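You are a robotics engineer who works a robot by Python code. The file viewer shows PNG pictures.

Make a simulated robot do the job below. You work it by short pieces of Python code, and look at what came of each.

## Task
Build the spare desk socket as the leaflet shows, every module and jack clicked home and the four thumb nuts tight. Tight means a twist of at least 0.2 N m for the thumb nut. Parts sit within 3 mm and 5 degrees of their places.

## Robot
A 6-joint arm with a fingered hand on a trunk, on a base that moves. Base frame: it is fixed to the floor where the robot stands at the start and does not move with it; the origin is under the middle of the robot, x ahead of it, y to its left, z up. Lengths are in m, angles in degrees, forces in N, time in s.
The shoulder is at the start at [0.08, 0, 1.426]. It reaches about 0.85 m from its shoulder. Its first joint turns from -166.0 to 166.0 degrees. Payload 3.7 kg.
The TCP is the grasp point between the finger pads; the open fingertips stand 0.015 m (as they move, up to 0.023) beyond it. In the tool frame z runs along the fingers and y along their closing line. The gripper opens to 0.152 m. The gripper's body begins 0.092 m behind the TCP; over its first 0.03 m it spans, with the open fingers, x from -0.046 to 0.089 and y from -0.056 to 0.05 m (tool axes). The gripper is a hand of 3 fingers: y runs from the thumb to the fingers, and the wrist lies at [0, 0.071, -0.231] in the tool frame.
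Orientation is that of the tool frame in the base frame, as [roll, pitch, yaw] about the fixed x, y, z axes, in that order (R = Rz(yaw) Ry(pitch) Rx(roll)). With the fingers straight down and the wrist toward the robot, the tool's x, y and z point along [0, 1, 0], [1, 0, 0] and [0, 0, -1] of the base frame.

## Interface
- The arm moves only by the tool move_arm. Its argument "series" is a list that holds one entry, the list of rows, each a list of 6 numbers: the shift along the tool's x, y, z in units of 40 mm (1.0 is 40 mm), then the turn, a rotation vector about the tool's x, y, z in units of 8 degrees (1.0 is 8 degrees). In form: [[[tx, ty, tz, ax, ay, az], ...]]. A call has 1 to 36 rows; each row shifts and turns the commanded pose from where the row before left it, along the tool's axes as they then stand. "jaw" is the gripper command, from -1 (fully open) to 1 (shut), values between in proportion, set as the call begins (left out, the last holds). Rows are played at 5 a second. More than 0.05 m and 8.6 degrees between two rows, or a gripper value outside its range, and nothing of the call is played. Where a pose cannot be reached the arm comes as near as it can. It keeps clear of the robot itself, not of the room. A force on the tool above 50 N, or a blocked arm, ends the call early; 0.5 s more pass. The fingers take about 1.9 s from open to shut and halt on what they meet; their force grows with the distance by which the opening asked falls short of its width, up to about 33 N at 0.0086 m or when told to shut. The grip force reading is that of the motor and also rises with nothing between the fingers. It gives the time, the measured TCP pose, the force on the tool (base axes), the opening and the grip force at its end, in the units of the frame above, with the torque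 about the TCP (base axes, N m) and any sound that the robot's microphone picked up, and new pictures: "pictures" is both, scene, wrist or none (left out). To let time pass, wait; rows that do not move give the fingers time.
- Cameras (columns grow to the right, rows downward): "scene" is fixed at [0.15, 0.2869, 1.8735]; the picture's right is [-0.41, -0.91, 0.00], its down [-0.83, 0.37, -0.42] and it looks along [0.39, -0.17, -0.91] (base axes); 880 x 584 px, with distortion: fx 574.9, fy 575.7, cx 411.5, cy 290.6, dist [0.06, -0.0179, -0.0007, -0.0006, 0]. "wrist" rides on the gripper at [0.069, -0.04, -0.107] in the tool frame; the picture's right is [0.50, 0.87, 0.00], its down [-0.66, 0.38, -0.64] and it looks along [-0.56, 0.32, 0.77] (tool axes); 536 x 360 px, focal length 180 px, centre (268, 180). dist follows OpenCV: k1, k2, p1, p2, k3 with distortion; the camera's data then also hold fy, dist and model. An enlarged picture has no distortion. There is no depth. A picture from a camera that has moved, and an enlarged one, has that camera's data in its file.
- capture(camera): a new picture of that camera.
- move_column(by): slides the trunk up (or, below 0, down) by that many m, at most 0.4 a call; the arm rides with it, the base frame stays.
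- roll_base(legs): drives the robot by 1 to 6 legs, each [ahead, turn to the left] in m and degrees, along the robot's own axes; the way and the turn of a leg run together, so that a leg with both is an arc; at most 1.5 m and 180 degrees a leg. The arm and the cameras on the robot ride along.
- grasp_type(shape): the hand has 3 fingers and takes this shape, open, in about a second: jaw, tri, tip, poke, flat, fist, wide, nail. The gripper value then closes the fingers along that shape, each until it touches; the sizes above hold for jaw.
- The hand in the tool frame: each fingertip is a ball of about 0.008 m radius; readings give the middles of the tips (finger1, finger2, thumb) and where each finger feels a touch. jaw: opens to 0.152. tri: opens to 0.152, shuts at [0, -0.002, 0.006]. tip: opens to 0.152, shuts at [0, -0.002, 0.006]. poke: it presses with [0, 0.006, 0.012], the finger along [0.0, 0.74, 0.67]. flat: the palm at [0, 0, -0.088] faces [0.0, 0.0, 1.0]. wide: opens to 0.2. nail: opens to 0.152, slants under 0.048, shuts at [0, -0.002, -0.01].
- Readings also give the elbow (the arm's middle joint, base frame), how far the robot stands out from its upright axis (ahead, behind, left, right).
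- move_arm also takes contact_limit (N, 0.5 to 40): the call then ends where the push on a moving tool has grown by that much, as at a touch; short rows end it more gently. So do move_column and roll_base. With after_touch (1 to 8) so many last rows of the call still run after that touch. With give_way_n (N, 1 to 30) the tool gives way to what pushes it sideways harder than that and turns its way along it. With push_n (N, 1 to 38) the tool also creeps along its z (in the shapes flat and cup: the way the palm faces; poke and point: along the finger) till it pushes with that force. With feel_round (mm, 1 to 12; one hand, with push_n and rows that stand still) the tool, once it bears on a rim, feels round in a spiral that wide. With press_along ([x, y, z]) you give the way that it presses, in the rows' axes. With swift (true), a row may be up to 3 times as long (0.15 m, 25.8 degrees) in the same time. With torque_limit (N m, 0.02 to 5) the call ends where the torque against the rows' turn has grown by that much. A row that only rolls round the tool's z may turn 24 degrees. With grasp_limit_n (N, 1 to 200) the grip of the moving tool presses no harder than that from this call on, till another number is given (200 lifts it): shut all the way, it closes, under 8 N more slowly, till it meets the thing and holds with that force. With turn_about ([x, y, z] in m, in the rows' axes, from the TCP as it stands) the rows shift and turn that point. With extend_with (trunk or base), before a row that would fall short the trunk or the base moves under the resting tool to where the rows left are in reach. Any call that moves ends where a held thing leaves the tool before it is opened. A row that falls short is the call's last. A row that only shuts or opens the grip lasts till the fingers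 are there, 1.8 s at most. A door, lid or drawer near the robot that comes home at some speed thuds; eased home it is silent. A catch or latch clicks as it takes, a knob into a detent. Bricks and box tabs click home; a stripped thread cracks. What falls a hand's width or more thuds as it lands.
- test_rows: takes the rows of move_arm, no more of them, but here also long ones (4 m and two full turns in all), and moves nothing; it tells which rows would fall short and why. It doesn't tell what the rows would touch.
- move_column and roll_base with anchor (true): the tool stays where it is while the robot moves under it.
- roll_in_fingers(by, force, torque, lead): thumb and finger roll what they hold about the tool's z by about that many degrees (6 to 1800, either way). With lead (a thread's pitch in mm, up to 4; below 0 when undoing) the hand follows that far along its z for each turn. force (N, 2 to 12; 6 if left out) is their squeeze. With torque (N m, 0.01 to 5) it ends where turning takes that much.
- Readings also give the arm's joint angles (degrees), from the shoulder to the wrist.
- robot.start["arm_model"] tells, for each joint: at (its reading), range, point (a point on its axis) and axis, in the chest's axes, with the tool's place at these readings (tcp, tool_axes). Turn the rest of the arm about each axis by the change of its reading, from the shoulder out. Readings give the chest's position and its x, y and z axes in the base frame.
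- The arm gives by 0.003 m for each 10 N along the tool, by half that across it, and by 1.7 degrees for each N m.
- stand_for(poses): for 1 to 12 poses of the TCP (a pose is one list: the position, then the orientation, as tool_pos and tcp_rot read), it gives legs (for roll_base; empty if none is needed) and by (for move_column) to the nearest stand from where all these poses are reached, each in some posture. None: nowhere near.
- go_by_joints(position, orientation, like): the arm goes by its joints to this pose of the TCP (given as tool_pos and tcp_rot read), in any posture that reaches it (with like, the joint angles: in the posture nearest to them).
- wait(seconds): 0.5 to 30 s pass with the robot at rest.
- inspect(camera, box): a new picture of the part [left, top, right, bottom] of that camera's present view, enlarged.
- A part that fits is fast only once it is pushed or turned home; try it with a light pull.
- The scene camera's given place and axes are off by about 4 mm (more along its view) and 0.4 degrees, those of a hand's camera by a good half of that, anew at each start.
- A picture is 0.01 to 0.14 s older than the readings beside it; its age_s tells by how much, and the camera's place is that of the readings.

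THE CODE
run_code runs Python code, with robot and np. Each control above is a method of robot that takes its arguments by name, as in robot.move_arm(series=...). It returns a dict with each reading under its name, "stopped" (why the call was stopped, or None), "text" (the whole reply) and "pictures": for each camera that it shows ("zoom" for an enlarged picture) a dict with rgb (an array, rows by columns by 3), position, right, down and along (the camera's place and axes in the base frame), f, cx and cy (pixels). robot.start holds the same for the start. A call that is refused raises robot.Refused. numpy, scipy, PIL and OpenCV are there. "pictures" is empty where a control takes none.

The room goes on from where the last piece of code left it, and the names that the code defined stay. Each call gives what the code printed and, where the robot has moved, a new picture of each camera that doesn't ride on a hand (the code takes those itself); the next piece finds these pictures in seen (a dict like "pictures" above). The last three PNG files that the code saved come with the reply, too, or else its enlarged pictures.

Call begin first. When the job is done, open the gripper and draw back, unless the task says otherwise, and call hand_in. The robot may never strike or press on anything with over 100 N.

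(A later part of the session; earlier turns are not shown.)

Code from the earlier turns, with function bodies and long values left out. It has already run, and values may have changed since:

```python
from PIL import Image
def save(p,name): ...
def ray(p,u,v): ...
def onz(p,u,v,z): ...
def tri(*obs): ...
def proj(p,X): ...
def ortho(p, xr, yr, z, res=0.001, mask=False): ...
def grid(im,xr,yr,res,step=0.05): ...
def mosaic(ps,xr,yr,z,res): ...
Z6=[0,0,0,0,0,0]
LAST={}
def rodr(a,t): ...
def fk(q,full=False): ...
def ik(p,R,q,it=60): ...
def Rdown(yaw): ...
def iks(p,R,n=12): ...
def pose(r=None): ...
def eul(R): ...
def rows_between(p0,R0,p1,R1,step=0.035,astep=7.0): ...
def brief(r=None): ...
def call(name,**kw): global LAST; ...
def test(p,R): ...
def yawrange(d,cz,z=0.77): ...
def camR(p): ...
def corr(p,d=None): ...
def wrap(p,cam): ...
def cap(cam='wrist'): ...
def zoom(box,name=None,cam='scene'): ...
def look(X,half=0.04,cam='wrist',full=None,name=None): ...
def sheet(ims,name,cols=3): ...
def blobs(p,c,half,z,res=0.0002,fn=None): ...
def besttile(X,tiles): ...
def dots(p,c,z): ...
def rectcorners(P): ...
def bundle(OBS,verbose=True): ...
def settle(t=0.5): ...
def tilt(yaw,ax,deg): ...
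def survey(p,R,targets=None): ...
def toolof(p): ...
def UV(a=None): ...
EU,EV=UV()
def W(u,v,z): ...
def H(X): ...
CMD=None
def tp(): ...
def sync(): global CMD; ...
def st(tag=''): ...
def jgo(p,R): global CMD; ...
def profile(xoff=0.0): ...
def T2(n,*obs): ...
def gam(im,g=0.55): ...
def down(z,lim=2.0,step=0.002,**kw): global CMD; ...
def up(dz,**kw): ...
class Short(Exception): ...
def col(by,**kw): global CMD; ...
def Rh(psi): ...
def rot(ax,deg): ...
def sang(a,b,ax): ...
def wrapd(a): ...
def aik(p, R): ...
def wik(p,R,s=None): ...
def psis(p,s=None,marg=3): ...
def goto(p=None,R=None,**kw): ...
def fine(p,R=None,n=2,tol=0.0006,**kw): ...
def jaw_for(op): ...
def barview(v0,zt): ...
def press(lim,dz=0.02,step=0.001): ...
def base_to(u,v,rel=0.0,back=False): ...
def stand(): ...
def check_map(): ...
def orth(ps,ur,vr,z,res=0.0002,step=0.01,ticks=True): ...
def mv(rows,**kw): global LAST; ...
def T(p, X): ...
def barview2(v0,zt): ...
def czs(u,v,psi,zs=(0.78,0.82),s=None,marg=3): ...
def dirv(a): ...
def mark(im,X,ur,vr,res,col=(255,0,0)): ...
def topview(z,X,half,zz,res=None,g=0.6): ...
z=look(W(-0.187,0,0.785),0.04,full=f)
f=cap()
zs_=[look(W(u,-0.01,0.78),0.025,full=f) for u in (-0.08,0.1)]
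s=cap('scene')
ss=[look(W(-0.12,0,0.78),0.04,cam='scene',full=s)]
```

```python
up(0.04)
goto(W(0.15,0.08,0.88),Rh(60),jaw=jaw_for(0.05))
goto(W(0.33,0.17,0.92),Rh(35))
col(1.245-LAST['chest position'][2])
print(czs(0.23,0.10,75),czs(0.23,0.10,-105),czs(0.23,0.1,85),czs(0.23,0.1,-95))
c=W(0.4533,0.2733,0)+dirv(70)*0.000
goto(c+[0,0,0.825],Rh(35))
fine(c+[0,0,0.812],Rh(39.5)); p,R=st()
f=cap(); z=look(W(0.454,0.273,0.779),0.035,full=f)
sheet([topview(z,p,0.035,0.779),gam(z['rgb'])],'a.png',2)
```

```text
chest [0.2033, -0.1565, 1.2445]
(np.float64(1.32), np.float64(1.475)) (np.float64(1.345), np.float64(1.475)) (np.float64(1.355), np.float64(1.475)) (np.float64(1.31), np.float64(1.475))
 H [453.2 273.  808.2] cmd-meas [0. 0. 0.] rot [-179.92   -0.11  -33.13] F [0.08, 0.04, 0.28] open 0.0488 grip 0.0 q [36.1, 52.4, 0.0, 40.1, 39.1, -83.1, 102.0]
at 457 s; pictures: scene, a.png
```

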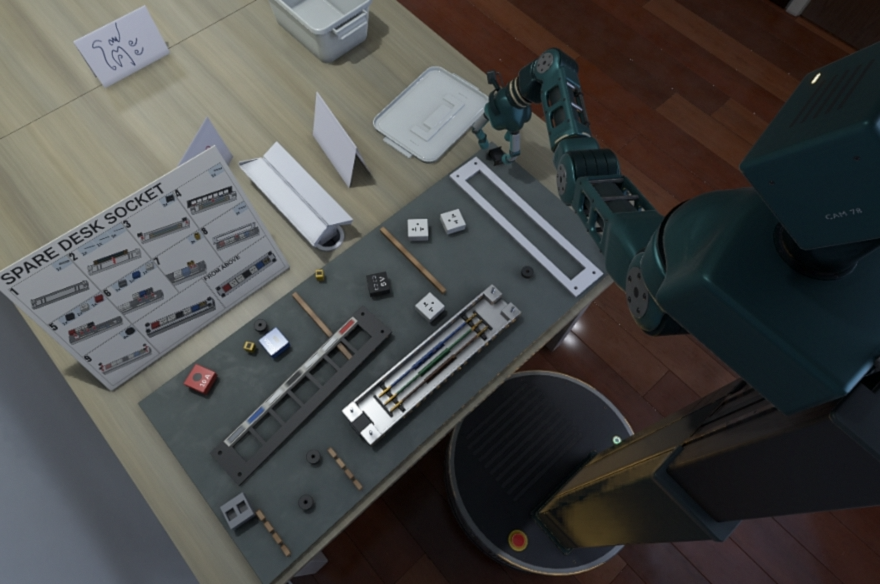

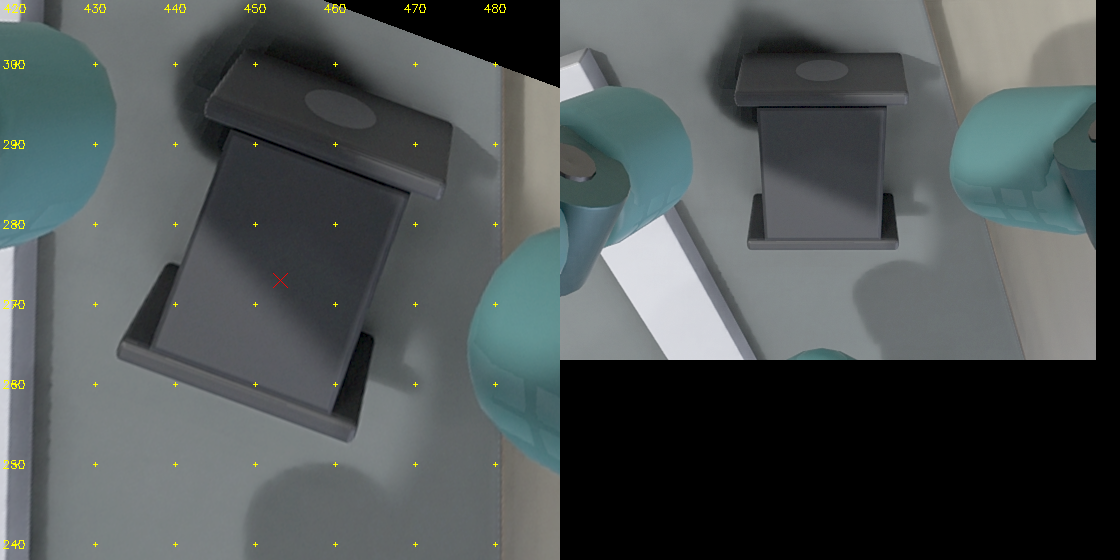

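```python
def col(by,anchor=False):
    global CMD
    assert anchor or CMD[0][2]+by>0.86 or by>0, 'too low'
    r=call('move_column',by=float(by),**({'anchor':True} if anchor else {}))
    if r['stopped']: print('STOPPED',r['stopped'])
    settle(); sync(); print('chest',LAST['chest position']); return r
def chest(z,anchor=False): return col(z-LAST['chest position'][2],anchor)
goto(CMD[0]-dirv(70)*0.001-dirv(-20)*0.0005)
goto(np.r_[CMD[0][:2],0.782],step=0.003,contact_limit=2); settle(); st()
mv([Z6]*3,jaw=jaw_for(0.042),grasp_limit_n=6)
r=mv([Z6]*5,jaw=1,grasp_limit_n=6); settle(); p,R=st(); print(LAST['fingertips'],LAST.get('touch'))
up(0.04,step=0.008); settle(); p2,R=st(); print(LAST.get('touch'))
f=cap(); z=look(p2,0.03,full=f); im1=topview(z,p2,0.035,0.779+p2[2]-p[2])
goto(W(0.33,0.17,0.83),Rh(45),step=0.02,astep=4)
chest(1.38)
goto(W(0.225,0.105,0.81),Rh(80),step=0.025,astep=5); settle(); st()
r=down(0.778,1.5,0.0015); st()
mv([Z6]*2,jaw=1,grasp_limit_n=2); mv([Z6]*3,jaw=jaw_for(0.05))
up(0.04,step=0.008); settle(); p,R=st()
f=cap(); z=look(W(0.225,0.105,0.779),0.035,full=f)
sheet([im1,topview(z,p,0.035,0.779)],'a.png',2)
```

```text
H [452.  272.1 783.2] cmd-meas [ 0.4  0.1 -1.2] rot [-179.8    -0.04  -33.26] F [-0.08, 0.02, -0.05] open 0.0488 grip 0.0 q [36.1, 53.5, 0.0, 31.8, 39.9, -77.5, 97.4]
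 H [451.9 272.1 783.3] cmd-meas [ 0.4  0.1 -1.3] rot [-179.8    -0.05  -33.26] F [-0.14, 0.06, 0.51] open 0.0198 grip 3.9 q [36.1, 53.5, 0.0, 31.8, 39.9, -77.5, 97.4]
[[0.0206, 0.0116, 0.0063], [-0.0051, 0.003, 0.0054], [-0.0004, -0.0217, 0.0066]] [None, None, [-0.0009, -0.0145, 0.0071]]
 H [451.6 271.8 821.2] cmd-meas [0.8 0.4 0.8] rot [-179.82   -0.01  -33.21] F [-0.35, -0.05, -0.1] open 0.02 grip 5.8 q [36.1, 51.8, 0.0, 44.2, 38.9, -85.7, 104.2]
[[0.0141, 0.0089, 0.0065], [0.0019, -0.0008, 0.0054], [-0.0019, -0.016, 0.006]]
chest [0.2043, -0.1555, 1.3781]
 H [223.9 105.7 810.5] cmd-meas [ 1.1 -0.7 -0.5] rot [-179.54    0.01    7.37] F [0.31, 0.12, -0.34] open 0.0202 grip 5.8 q [21.6, 7.7, 0.0, 89.3, 40.6, -103.4, 85.1]
stop: stopped in row 21: the force on the tool changed by as much as was asked; the commanded pose now lies on the row's line, as far along as the tool got
 H [225.5 105.1 783. ] cmd-meas [0. 0. 0.] rot [-179.66    0.02    7.48] F [-0.09, -0.06, 1.1] open 0.02 grip 6.0 q [21.6, 8.0, 0.0, 82.6, 39.8, -98.5, 80.8]
 H [225.6 105.8 821.8] cmd-meas [-0.1 -0.8  1.2] rot [-179.57    0.05    7.39] F [0.06, -0.12, -0.18] open 0.0505 grip 0.0 q [21.7, 7.7, 0.0, 91.7, 41.0, -105.2, 86.6]
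at 483 s; pictures: scene, a.png
```

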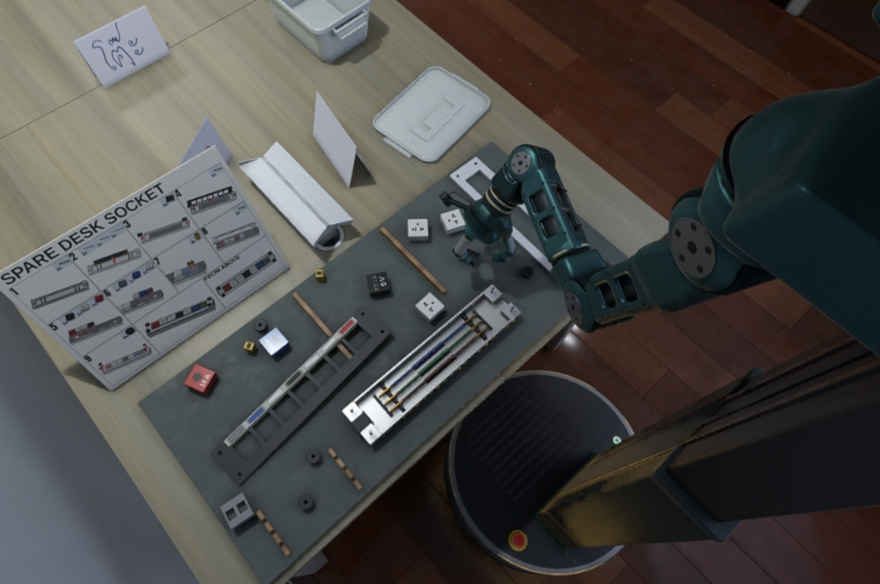

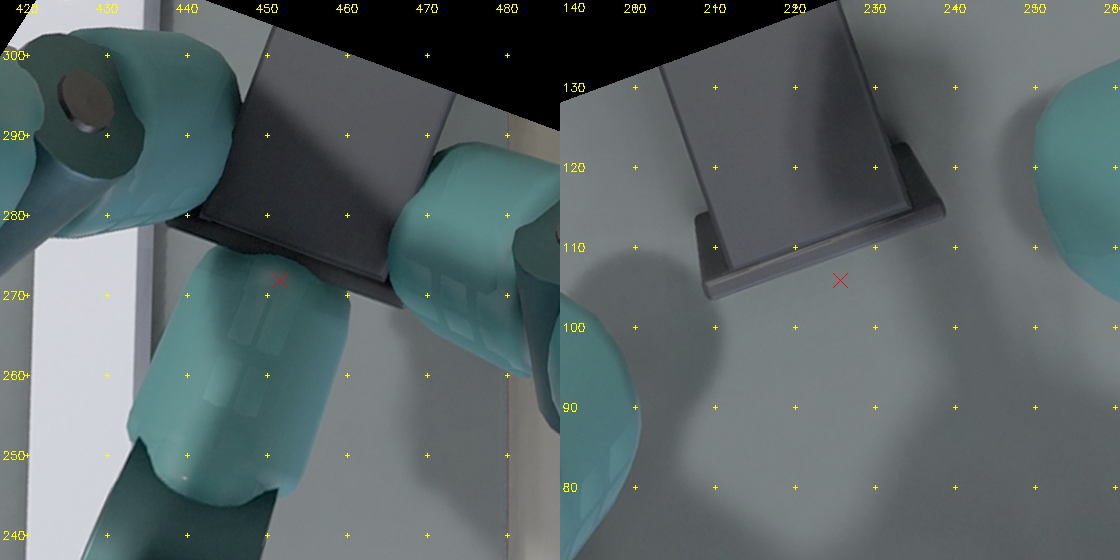

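```python
goto(W(0.22,0.12,0.90),Rh(45))
jgo(W(0.22,0.12,0.90),Rh(-60)); settle(); sync()
c=W(0.2185,0.125,0)
goto(c+[0,0,0.825],Rh(-100))
fine(c+[0,0,0.812],Rh(-100)); p,R=st()
f=cap(); z=look(W(0.2185,0.125,0.779),0.035,full=f)
sheet([topview(z,p,0.035,0.779),gam(z['rgb'])],'a.png',2)
```

```text
H [219.1 124.5 814.5] cmd-meas [0. 0. 0.] rot [ 179.75   -0.03 -172.72] F [0.21, -0.18, -0.27] open 0.0505 grip 0.1 q [-3.0, 10.9, 0.0, 85.9, -40.0, -103.0, -84.9]
at 494 s; pictures: scene, a.png
```

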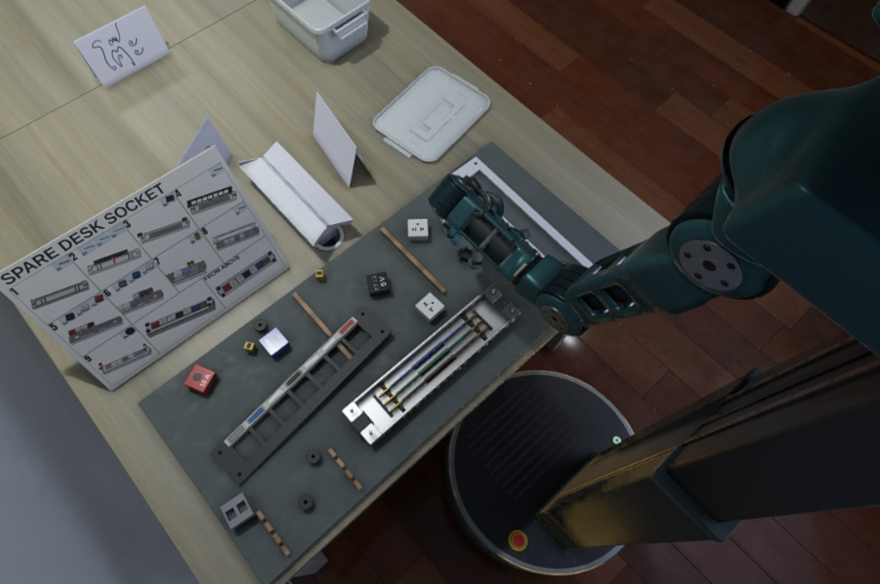

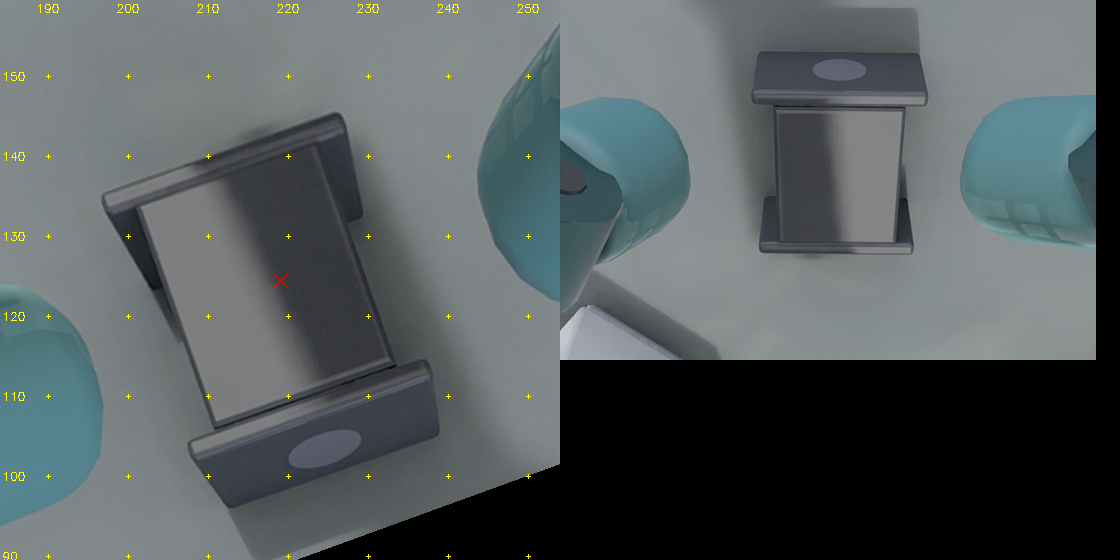

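```python
goto(W(0.2161,0.1277,0.812),Rh(-100.7))
goto(np.r_[CMD[0][:2],0.7835],step=0.003,contact_limit=2); settle(); st()
mv([Z6]*3,jaw=jaw_for(0.038),grasp_limit_n=6)
r=mv([Z6]*5,jaw=jaw_for(0.025),grasp_limit_n=6); settle(); p,R=st(); print(LAST['fingertips'],LAST.get('touch'))
up(0.05,step=0.008); settle(); p2,R=st(); print(LAST.get('touch'))
DZ=p[2]-0.779
goto(W(0.1835,0.0,0.84),Rh(-30),step=0.02,astep=5)
fine(W(0.1835,0.0,0.826),Rh(-30),step=0.01); p,R=st(); print(LAST.get('touch'))
f=cap(); z=look(W(0.187,0,0.80),0.04,full=f)
sheet([topview(z,W(0.187,0,0),0.045,p[2]-DZ),topview(z,W(0.187,0,0),0.045,0.788),gam(z['rgb'])],'a.png',3); print(H(f['position']),DZ)
```

```text
H [216.7 127.3 782. ] cmd-meas [-0.6  0.4  1.5] rot [-179.77   -0.19 -173.14] F [0.14, 0.25, 0.19] open 0.0505 grip 0.0 q [-3.7, 12.4, 0.0, 76.7, -39.4, -98.2, -79.2]
 H [216.7 127.3 782. ] cmd-meas [-0.6  0.4  1.5] rot [-179.77   -0.2  -173.14] F [0.38, -0.36, -0.17] open 0.0268 grip 6.0 q [-3.7, 12.4, 0.0, 76.7, -39.4, -98.2, -79.2]
[[0.0173, 0.0101, 0.0042], [-0.0135, 0.0079, 0.0048], [0.0004, -0.0203, 0.0045]] [[0.0151, 0.0055, 0.0048], [-0.0089, 0.0048, 0.0047], [0.003, -0.0144, 0.0051]]
 H [214.5 128.  832.8] cmd-meas [ 1.6 -0.3  0.7] rot [-179.74   -0.23 -173.2 ] F [0.22, 0.04, 0.0] open 0.0255 grip 2.9 q [-3.8, 11.9, 0.0, 88.4, -41.0, -106.8, -86.5]
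[[0.0148, 0.0054, 0.0056], [-0.0091, 0.0047, 0.0046], [0.0031, -0.0153, 0.0052]]
would fall short: row 9 (row 9: the arm would meet the robot's body; short by 0.005 m and 2.0 degrees; the last pose is in reach with the trunk moved by -0.05 m; with extend_with the robot looks for a place from which the rows are in reach)
fingertips at the last pose, as now bent (base frame): [[0.489, -0.099, 0.834], [0.497, -0.067, 0.834], [0.522, -0.087, 0.833]]
Traceback (most recent call last):
  File "code72", line 8, in <module>
    goto(W(0.1835,0.0,0.84),Rh(-30),step=0.02,astep=5)
    ~~~~^^^^^^^^^^^^^^^^^^^^^^^^^^^^^^^^^^^^^^^^^^^^^^
  File "code30", line 46, in goto
    if 'would fall short' in t: print(t); raise Short()
                                          ^^^^^^^^^^^^^
Short
at 504 s; pictures: scene
```

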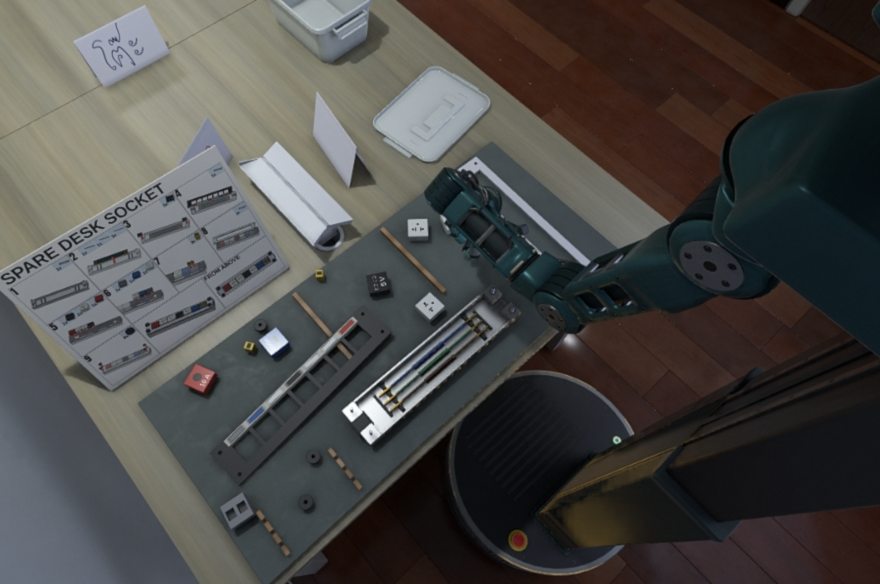

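```python
chest(1.30,anchor=True); st(); print(LAST.get('touch'))
goto(W(0.180,0.0,0.84),Rh(-30),step=0.02,astep=5)
fine(W(0.180,0.0,0.826),Rh(-30),step=0.01); p,R=st(); print(LAST.get('touch'))
f=cap(); z=look(W(0.187,0,0.80),0.04,full=f)
sheet([topview(z,W(0.187,0,0),0.045,p[2]-DZ),topview(z,W(0.187,0,0),0.045,0.788),gam(z['rgb'])],'a.png',3); print(H(f['position']),DZ)
print(test(CMD[0]-[0,0,0.03],CMD[1])['text'])
```

```text
chest [0.2041, -0.1569, 1.3307]
 H [214.4 128.  833.1] cmd-meas [0. 0. 0.] rot [-179.73   -0.19 -173.18] F [-0.03, -0.14, -0.12] open 0.0267 grip 3.5 q [-3.9, 12.9, 0.0, 97.3, -43.5, -114.2, -93.6]
[[0.015, 0.0061, 0.0058], [-0.0081, 0.0045, 0.005], [0.0027, -0.0151, 0.0053]]
would fall short: row 1 (row 1: the arm would meet the robot's body; short by 0.004 m and 0.0 degrees; the last pose is in reach with the trunk moved by -0.05 m; with extend_with the robot looks for a place from which the rows are in reach)
fingertips at the last pose, as now bent (base frame): [[0.488, -0.097, 0.822], [0.497, -0.066, 0.823], [0.521, -0.086, 0.822]]
Traceback (most recent call last):
  File "code73", line 4, in <module>
    fine(W(0.180,0.0,0.826),Rh(-30),step=0.01); p,R=st(); print(LAST.get('touch'))
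    ~~~~^^^^^^^^^^^^^^^^^^^^^^^^^^^^^^^^^^^^^^
  File "code34", line 5, in fine
    goto(p,R,**kw); settle(); a,Ra=sync()
    ~~~~^^^^^^^^^^
  File "code30", line 46, in goto
    if 'would fall short' in t: print(t); raise Short()
                                          ^^^^^^^^^^^^^
Short
at 509 s; pictures: scene
```

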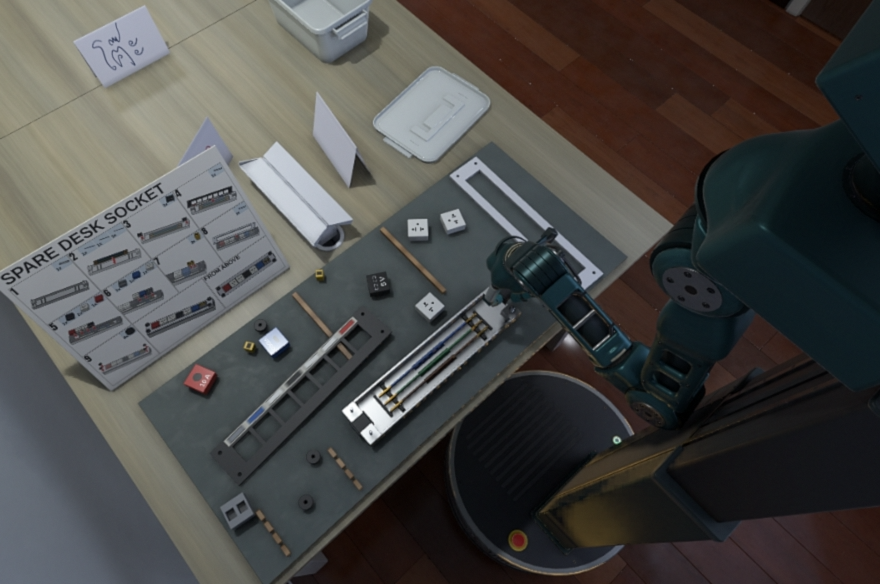

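```python
sync(); st()
r=call('roll_base',legs=[[-0.11,0]],anchor=True); print(r['stopped'],r['robot x, y, heading']); settle(); sync(); st(); print(LAST.get('touch'))
goto(W(0.180,0.0,0.84),Rh(-30),step=0.02,astep=5)
fine(W(0.180,0.0,0.826),Rh(-30),step=0.01); p,R=st(); print(LAST.get('touch'))
f=cap(); z=look(W(0.187,0,0.80),0.04,full=f)
sheet([topview(z,W(0.187,0,0),0.045,p[2]-DZ),topview(z,W(0.187,0,0),0.045,0.788),gam(z['rgb'])],'a.png',3); print(H(f['position']),DZ)
print(test(CMD[0]-[0,0,0.03],CMD[1])['text'])
```

```text
H [181.2  -0.7 842.4] cmd-meas [0. 0. 0.] rot [-179.9     0.01 -102.52] F [0.8, -0.1, -1.0] open 0.0269 grip 4.2 q [-7.1, -21.0, 0.0, 134.6, -22.8, -80.2, -146.7]
None [0.1014, -0.1863, 16.6]
 H [183.2   2.  839.7] cmd-meas [0. 0. 0.] rot [ 180.     -0.05 -102.77] F [-0.22, -0.04, -0.37] open 0.0267 grip 4.3 q [-4.2, -1.9, 0.0, 117.9, -21.0, -81.5, -150.0]
[[0.0151, 0.0064, 0.0056], [-0.0085, 0.0055, 0.0058], [0.0025, -0.015, 0.0056]]
 H [181.    0.3 827. ] cmd-meas [0. 0. 0.] rot [-179.94    0.02 -102.61] F [-0.3, 0.12, -0.37] open 0.0254 grip 0.8 q [-4.7, -2.8, 0.0, 115.6, -21.5, -78.7, -148.4]
[[0.015, 0.0047, 0.0062], None, [0.003, -0.0148, 0.0061]]
[ 0.2603273  -0.00047835  0.93334198] 0.002996080750030772
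every row is in reach
fingertips at the last pose, as now bent (base frame): [[0.489, -0.096, 0.791], [0.498, -0.065, 0.792], [0.524, -0.086, 0.791]]
at 516 s; pictures: scene, a.png
```

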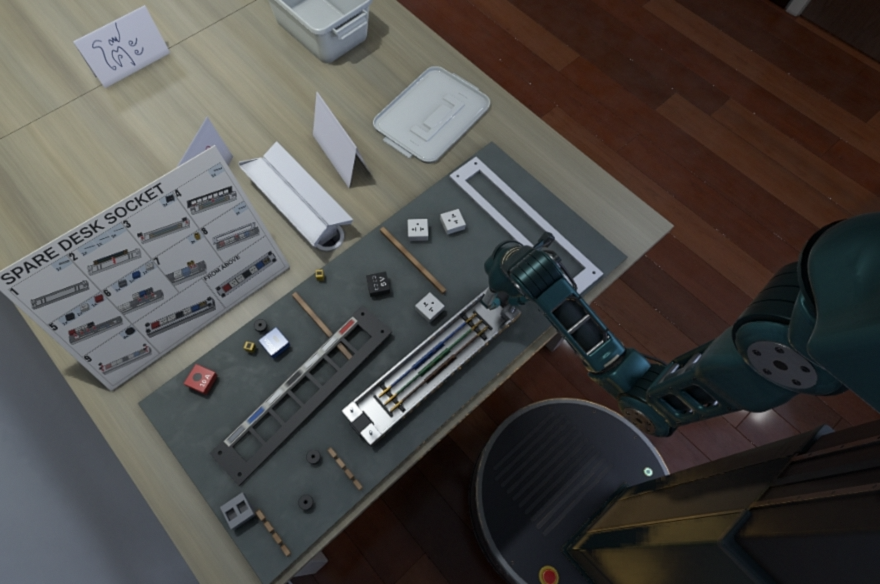

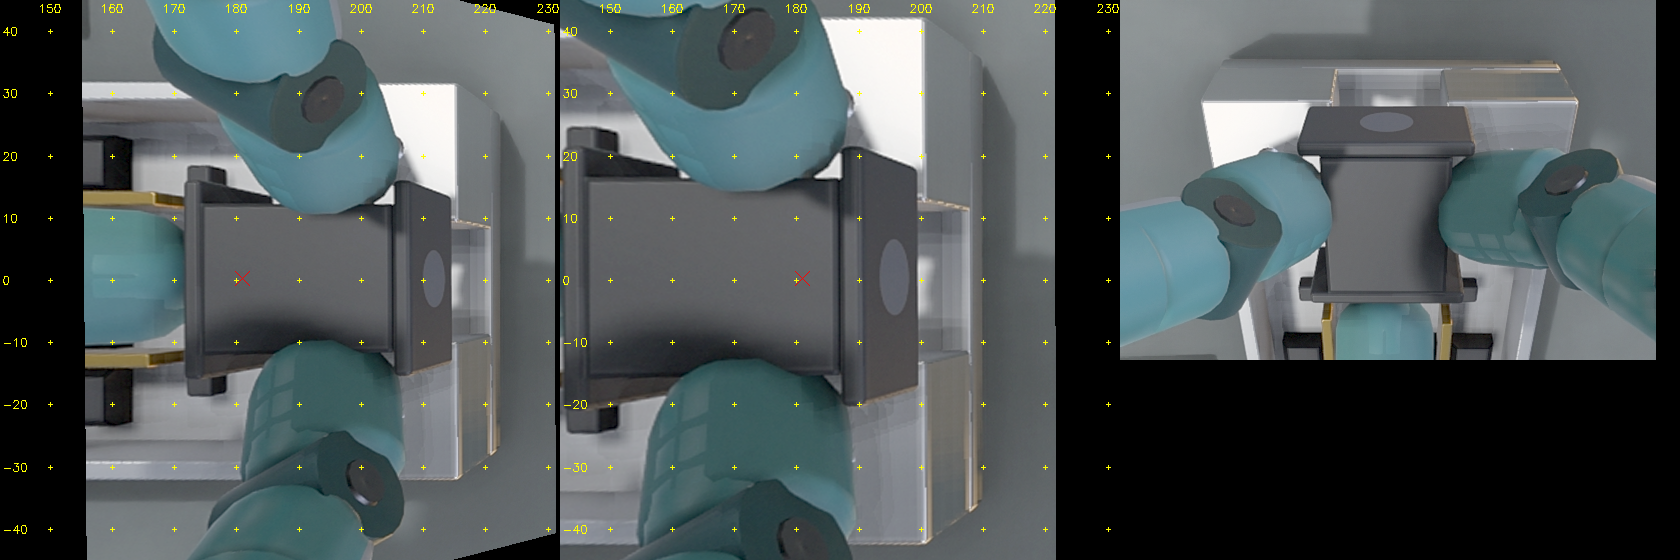

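```python
goto(CMD[0]-EU*0.0023-EV*0.0002)
r=down(0.800,2.0,0.0015); p,R=st(); print(LAST['fingertips'],LAST.get('touch'))
f=cap(); z=look(W(0.187,0,0.79),0.04,full=f)
sheet([topview(z,W(0.187,0,0),0.045,p[2]-DZ),topview(z,W(0.187,0,0),0.045,0.788),gam(z['rgb'])],'a.png',3)
```

```text
stop: stopped in row 7: the force on the tool changed by as much as was asked; the commanded pose now lies on the row's line, as far along as the tool got
 H [179.6   0.7 817.8] cmd-meas [0. 0. 0.] rot [-179.88   -0.16 -102.8 ] F [-0.95, -1.78, 0.53] open 0.0239 grip 0.7 q [-5.2, -3.0, 0.0, 114.1, -22.0, -77.3, -147.3]
[[0.0196, 0.011, 0.0073], [-0.0153, 0.0088, 0.0059], [-0.0003, -0.0202, 0.0063]] [[0.018, 0.0103, 0.0096], None, [-0.0014, -0.0203, 0.009]]
at 520 s; pictures: scene, a.png
```

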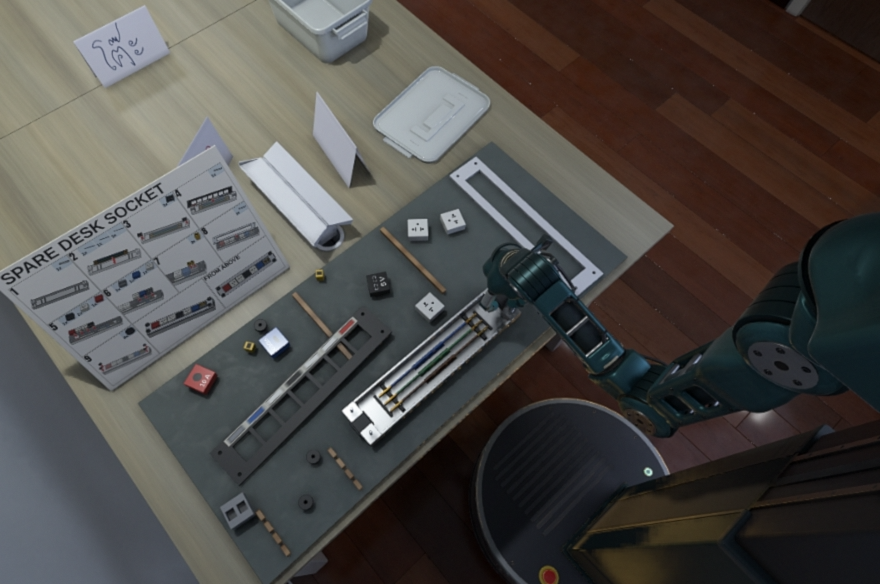

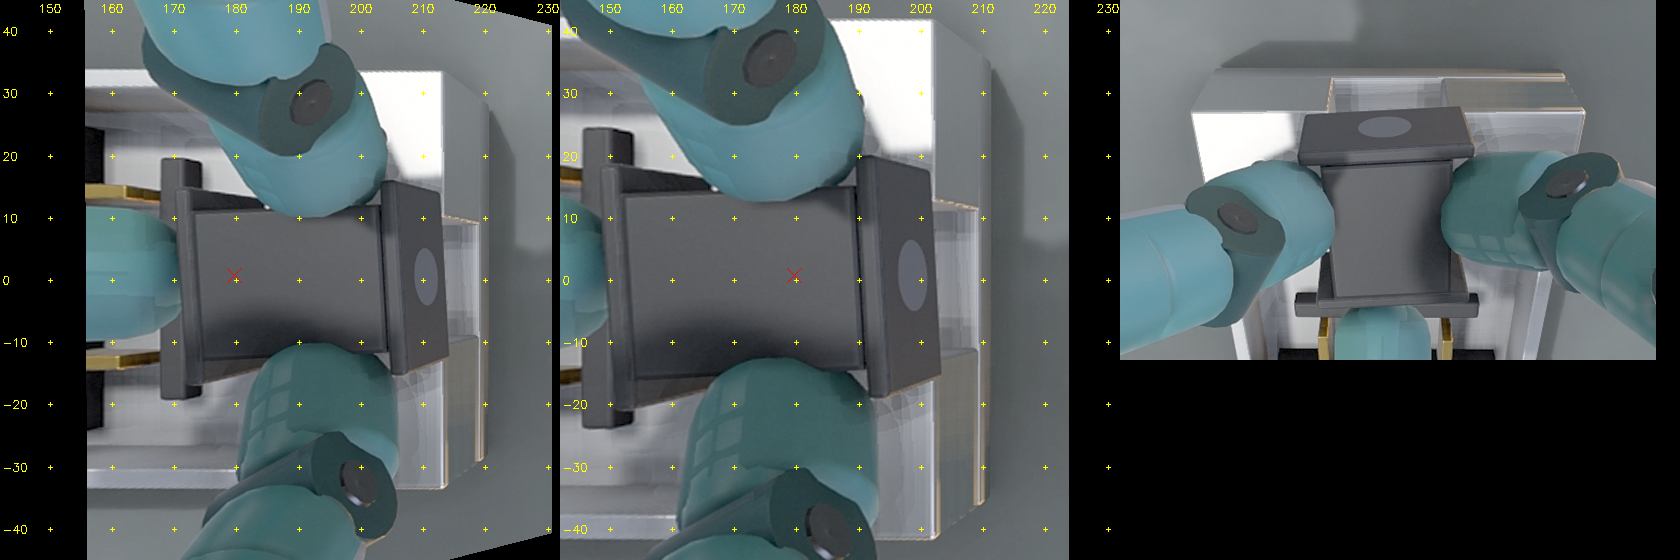

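```python
up(0.012,step=0.003)
mv([Z6]*4,jaw=1,grasp_limit_n=5); print(LAST['fingertips'],LAST.get('touch'),LAST['grip_force'])
up(0.015,step=0.005)
goto(W(0.205,0.115,0.835),Rh(-30),step=0.02)
goto(W(0.205,0.115,0.795),Rh(-30),step=0.01)
r=down(0.776,1.5,0.0015); st(); print(LAST['fingertips'],LAST.get('touch'))
mv([Z6]*2,jaw=1,grasp_limit_n=2); mv([Z6]*3,jaw=jaw_for(0.05))
up(0.03,step=0.008); settle(); p,R=st()
f=cap(); z=look(W(0.212,0.115,0.779),0.04,full=f)
sheet([topview(z,p,0.035,0.779)],'a.png',2)
```

```text
[[0.0176, 0.0103, 0.0062], [-0.0142, 0.0078, 0.005], [0.0, -0.0201, 0.0055]] [[0.015, 0.0061, 0.0063], [-0.0081, 0.005, 0.0051], [0.0034, -0.0153, 0.0062]] 3.1
stop: stopped in row 11: the force on the tool changed by as much as was asked; the commanded pose now lies on the row's line, as far along as the tool got
 H [203.3 113.8 782.3] cmd-meas [0. 0. 0.] rot [-179.91    0.4  -102.17] F [0.14, -0.28, 0.66] open 0.0239 grip 3.7 q [0.0, 14.9, 0.0, 83.5, -20.0, -63.4, -147.9]
[[0.0176, 0.0103, 0.0062], [-0.0149, 0.0083, 0.005], [-0.0006, -0.0201, 0.0066]] [[0.015, 0.005, 0.0061], [-0.0078, 0.0049, 0.007], [0.0032, -0.0147, 0.0063]]
 H [202.8 116.  812.4] cmd-meas [ 0.5 -2.3 -0. ] rot [-179.92    0.34 -102.23] F [0.06, -0.23, -0.01] open 0.0498 grip 0.0 q [0.1, 15.5, 0.0, 89.3, -19.0, -69.3, -150.2]
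at 533 s; pictures: scene, a.png
```

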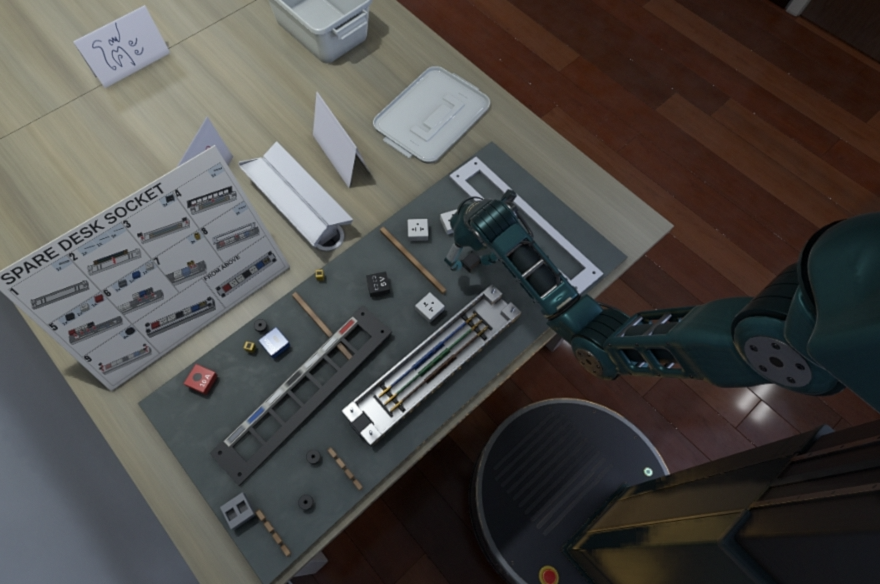

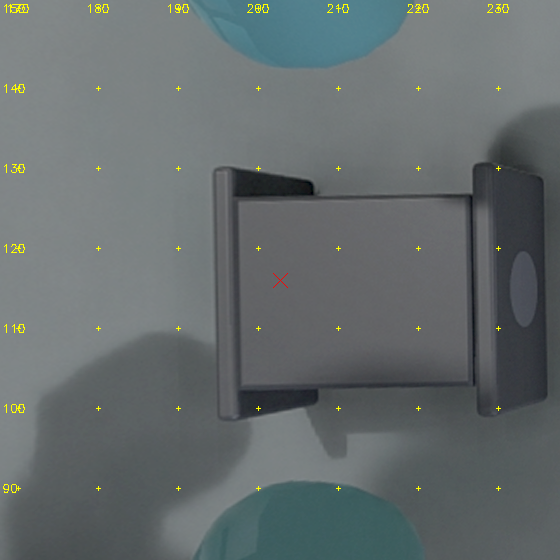

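```python
def tips():
    t=np.array(LAST['fingertips'])*1e3;to=LAST.get('touch') or [None]*3
    print('  r',np.hypot(t[:,0],t[:,1]).round(1),'z',t[:,2].round(1),'touch',[int(x is not None) for x in to],'open',LAST['opening'],'grip',LAST['grip_force'])
goto(W(0.2092,0.1146,0.812),Rh(-29.2))
goto(np.r_[CMD[0][:2],0.7838],step=0.003,contact_limit=2); settle(); st()
for op in (0.040,0.036,0.032,0.0285):
    mv([Z6]*5,jaw=jaw_for(op),grasp_limit_n=6); print(op); tips()
settle(); p,R=st(); tips()
f=cap(); z=look(W(0.212,0.115,0.779),0.04,full=f)
sheet([topview(z,p,0.035,0.779)],'a.png',2)
```

```text
H [208.2 115.7 784.7] cmd-meas [ 1.  -1.1 -0.9] rot [ 179.82   -0.04 -101.64] F [-0.07, -0.03, 0.34] open 0.0498 grip 0.1 q [0.9, 15.3, 0.0, 83.2, -19.4, -63.3, -149.5]
0.04
  r [27.3 28.3 27.6] z [6.2 6.2 6.1] touch [0, 0, 0] open 0.0409 grip 0.0
0.036
  r [26.  26.1 28.3] z [5.6 4.5 6. ] touch [0, 0, 0] open 0.0368 grip 0.1
0.032
  r [24.4 24.  25.1] z [5.3 5.7 6. ] touch [0, 0, 0] open 0.0317 grip 0.0
0.0285
  r [21.6 20.6 21.7] z [5.1 5.8 5.4] touch [1, 1, 1] open 0.0292 grip 1.9
 H [208.1 115.8 784.9] cmd-meas [ 1.1 -1.2 -1.1] rot [ 179.84   -0.04 -101.63] F [-0.05, 0.43, 0.48] open 0.0286 grip 2.8 q [0.8, 15.3, 0.0, 83.3, -19.4, -63.4, -149.5]
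  r [21.9 20.6 21.7] z [5.5 5.8 5.4] touch [1, 1, 1] open 0.0286 grip 2.8
at 543 s; pictures: scene, a.png
```

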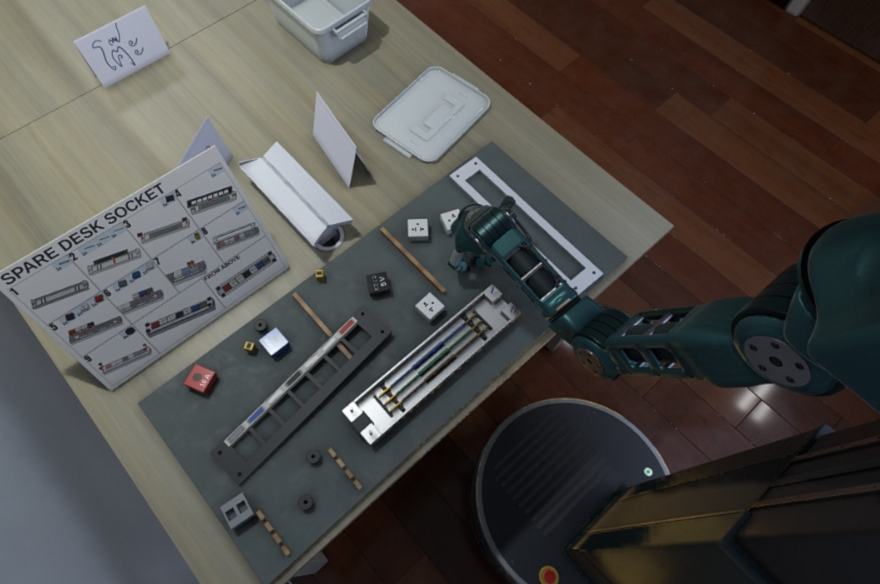

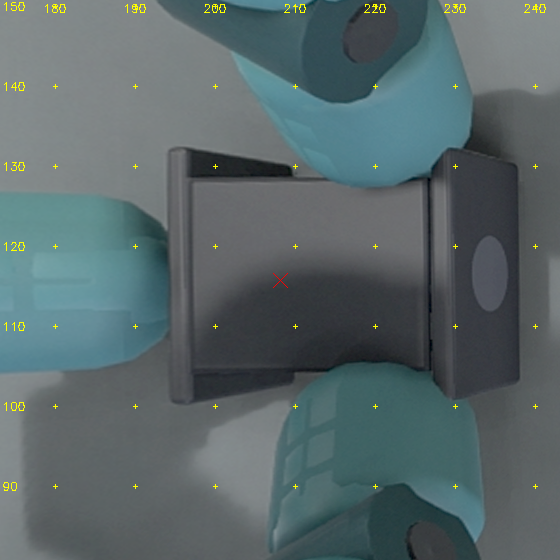

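```python
mv([Z6]*4,jaw=1,grasp_limit_n=5); settle(); tips(); p,R=st(); DZ=p[2]-0.779
up(0.055,step=0.01); tips()
goto(W(0.1828,0.0,0.84),Rh(-30),step=0.02,astep=5)
fine(W(0.1828,0.0,0.826),Rh(-30),step=0.01); p,R=st(); tips()
f=cap(); z=look(W(0.187,0,0.80),0.04,full=f)
sheet([topview(z,W(0.187,0,0),0.045,p[2]-DZ),topview(z,W(0.187,0,0),0.045,0.788),gam(z['rgb'])],'a.png',3); print(H(f['position']),DZ)
```

```text
r [21.2 19.1 21.3] z [5.2 4.9 6.2] touch [1, 1, 1] open 0.0286 grip 4.8
 H [208.2 115.7 784.7] cmd-meas [ 1.  -1.1 -0.9] rot [ 179.82   -0.04 -101.63] F [-0.2, 0.53, 0.03] open 0.0286 grip 4.8 q [0.8, 15.3, 0.0, 83.2, -19.4, -63.3, -149.5]
  r [21.2 19.1 21.3] z [5.2 4.9 6.2] touch [1, 1, 1] open 0.0284 grip 5.6
 H [182.3   1.3 826.1] cmd-meas [0. 0. 0.] rot [-179.74    0.1  -102.71] F [-0.17, 0.35, 0.38] open 0.0284 grip 4.7 q [-4.3, -2.9, 0.0, 115.5, -21.4, -78.2, -148.6]
  r [21.2 19.1 21.3] z [5.2 4.9 6.2] touch [1, 1, 1] open 0.0284 grip 4.7
[ 0.2616156  -0.00004104  0.93253937] 0.005673296061503241
at 550 s; pictures: scene, a.png
```

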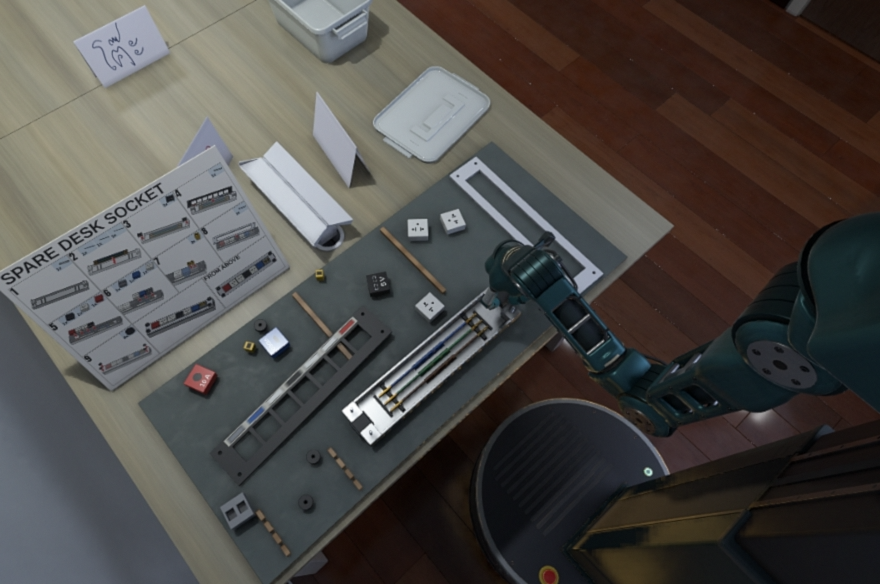

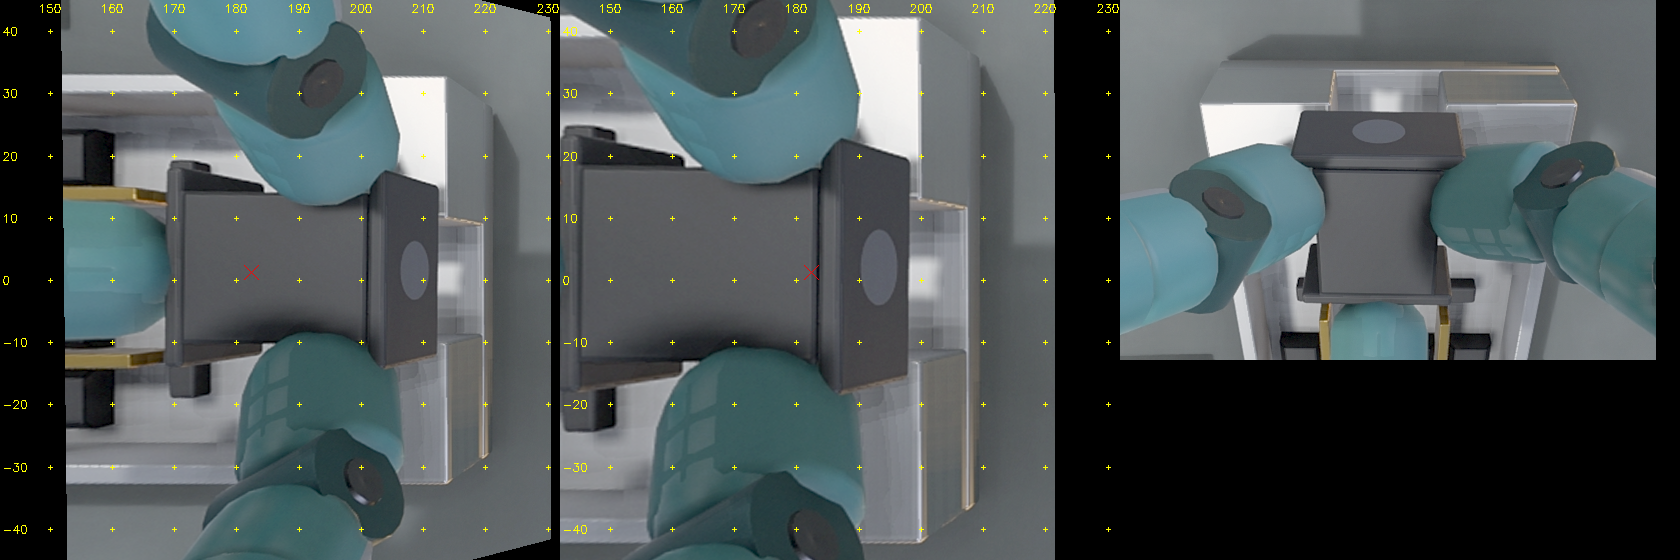

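```python
goto(CMD[0]-EV*0.0017)
r=down(0.798,2.0,0.001); p,R=st(); tips(); print(LAST.get('touch'))
f=cap(); z=look(W(0.187,0,0.79),0.04,full=f)
sheet([topview(z,W(0.187,0,0),0.045,p[2]-DZ),topview(z,W(0.187,0,0),0.045,0.788),gam(z['rgb'])],'a.png',3)
```

```text
stop: stopped in row 26: the force on the tool changed by as much as was asked; the commanded pose now lies on the row's line, as far along as the tool got
 H [182.9  -0.9 802.8] cmd-meas [0. 0. 0.] rot [-179.78    0.1  -102.68] F [-0.22, 0.61, 0.3] open 0.0296 grip 5.0 q [-4.2, -4.1, 0.0, 111.6, -21.8, -73.4, -146.8]
  r [21.2 19.1 21.9] z [5.2 4.9 4.5] touch [1, 1, 1] open 0.0296 grip 5.0
[[0.0155, 0.0063, 0.0058], [-0.0122, 0.0068, 0.0051], [0.0028, -0.0161, 0.0048]]
at 557 s; pictures: scene, a.png
```

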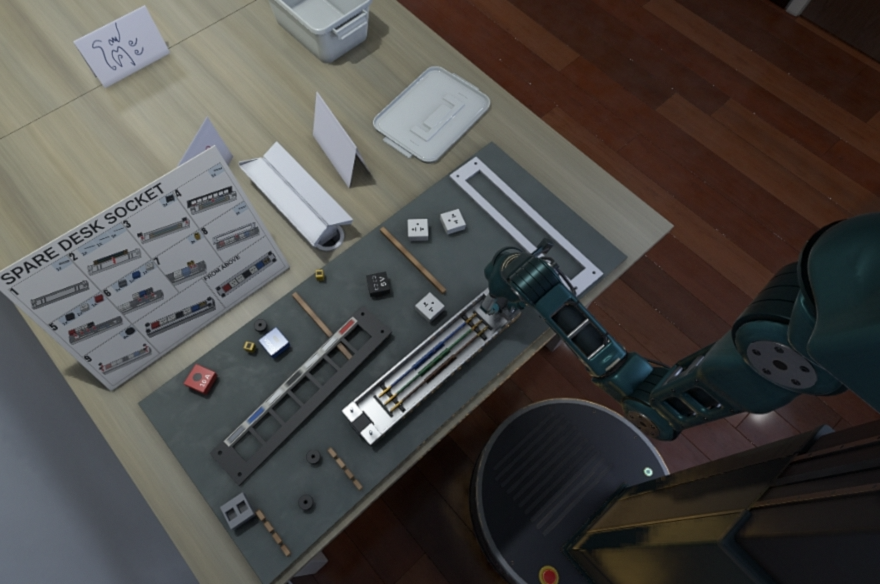

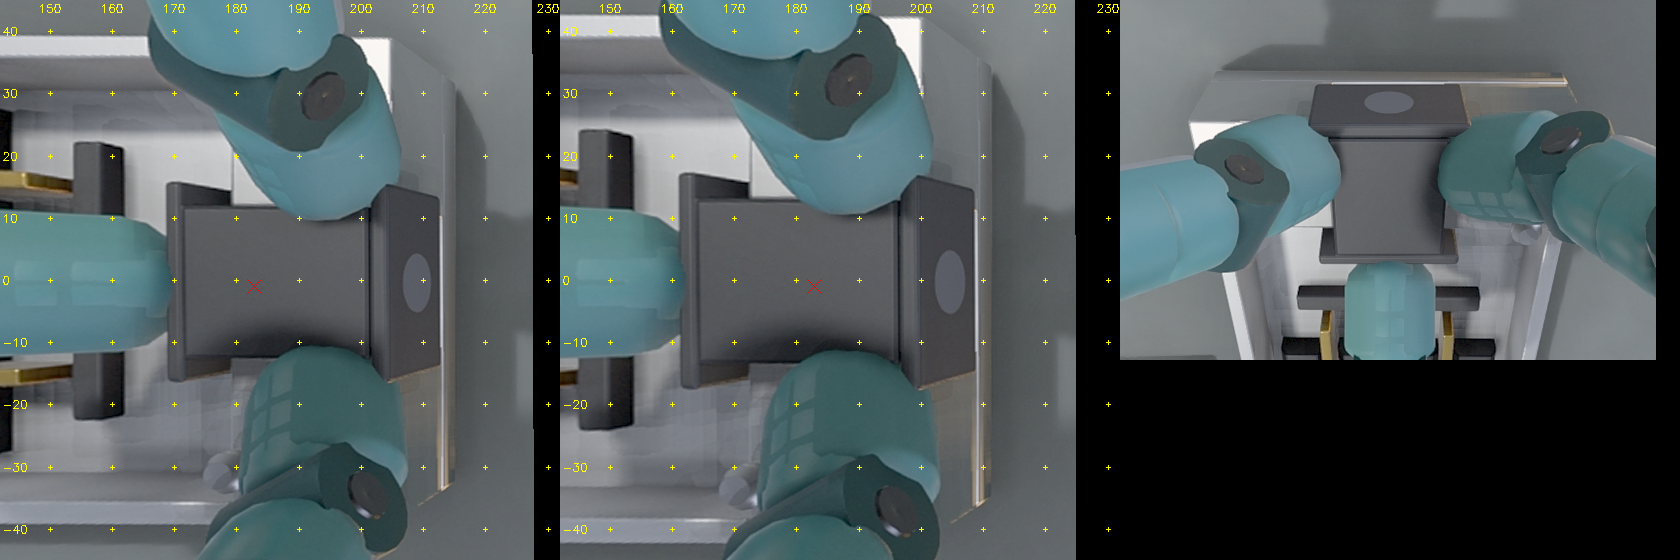

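```python
mv([Z6]*2,jaw=1,grasp_limit_n=2)
mv([Z6]*3,jaw=jaw_for(0.034)); tips(); print(LAST['ft_force'])
goto(CMD[0]+[0,0,0.024],step=0.002)
if LAST['stopped']: up(0.018,step=0.004)
settle(); p,R=st()
f=cap(); z=look(W(0.187,0,0.785),0.04,full=f)
sheet([topview(z,W(0.187,0,0),0.045,0.788),gam(z['rgb'])],'a.png',3)
goto(W(0.1865,0,0.822),Rh(-30)); mv([Z6]*3,jaw=0.99,grasp_limit_n=8)
press(6,0.025,0.001)
up(0.10)
goto(W(0.12,0.05,0.93),Rh(-30),jaw=-1)
s=cap('scene');ss=[look(W(u,v,0.77),0.07,cam='scene',full=s) for u,v in ((-0.38,0.105),(-0.23,0.126),(-0.08,0.14))]
Image.fromarray(gam(orth(ss,(-0.45,0.0),(0.04,0.22),0.771,0.0003),0.6)).save('b.png')
```

```text
r [23.6 24.4 26.8] z [5.6 6.4 6.1] touch [1, 0, 1] open 0.0335 grip 0.0
[0.5, 0.3, 2.7]
 H [182.9  -1.1 826.3] cmd-meas [-0.   0.2  0.4] rot [-179.79    0.06 -102.72] F [-0.11, 0.06, 0.02] open 0.0331 grip 0.1 q [-4.2, -3.2, 0.0, 115.9, -21.4, -78.3, -148.7]
stop: stopped in row 22: the force on the tool changed by as much as was asked; the commanded pose now lies on the row's line, as far along as the tool got
press 6 [186.7  -0.3 804.3] [0.09, 0.04, 0.18] None None
at 573 s; pictures: scene, a.png, b.png
```

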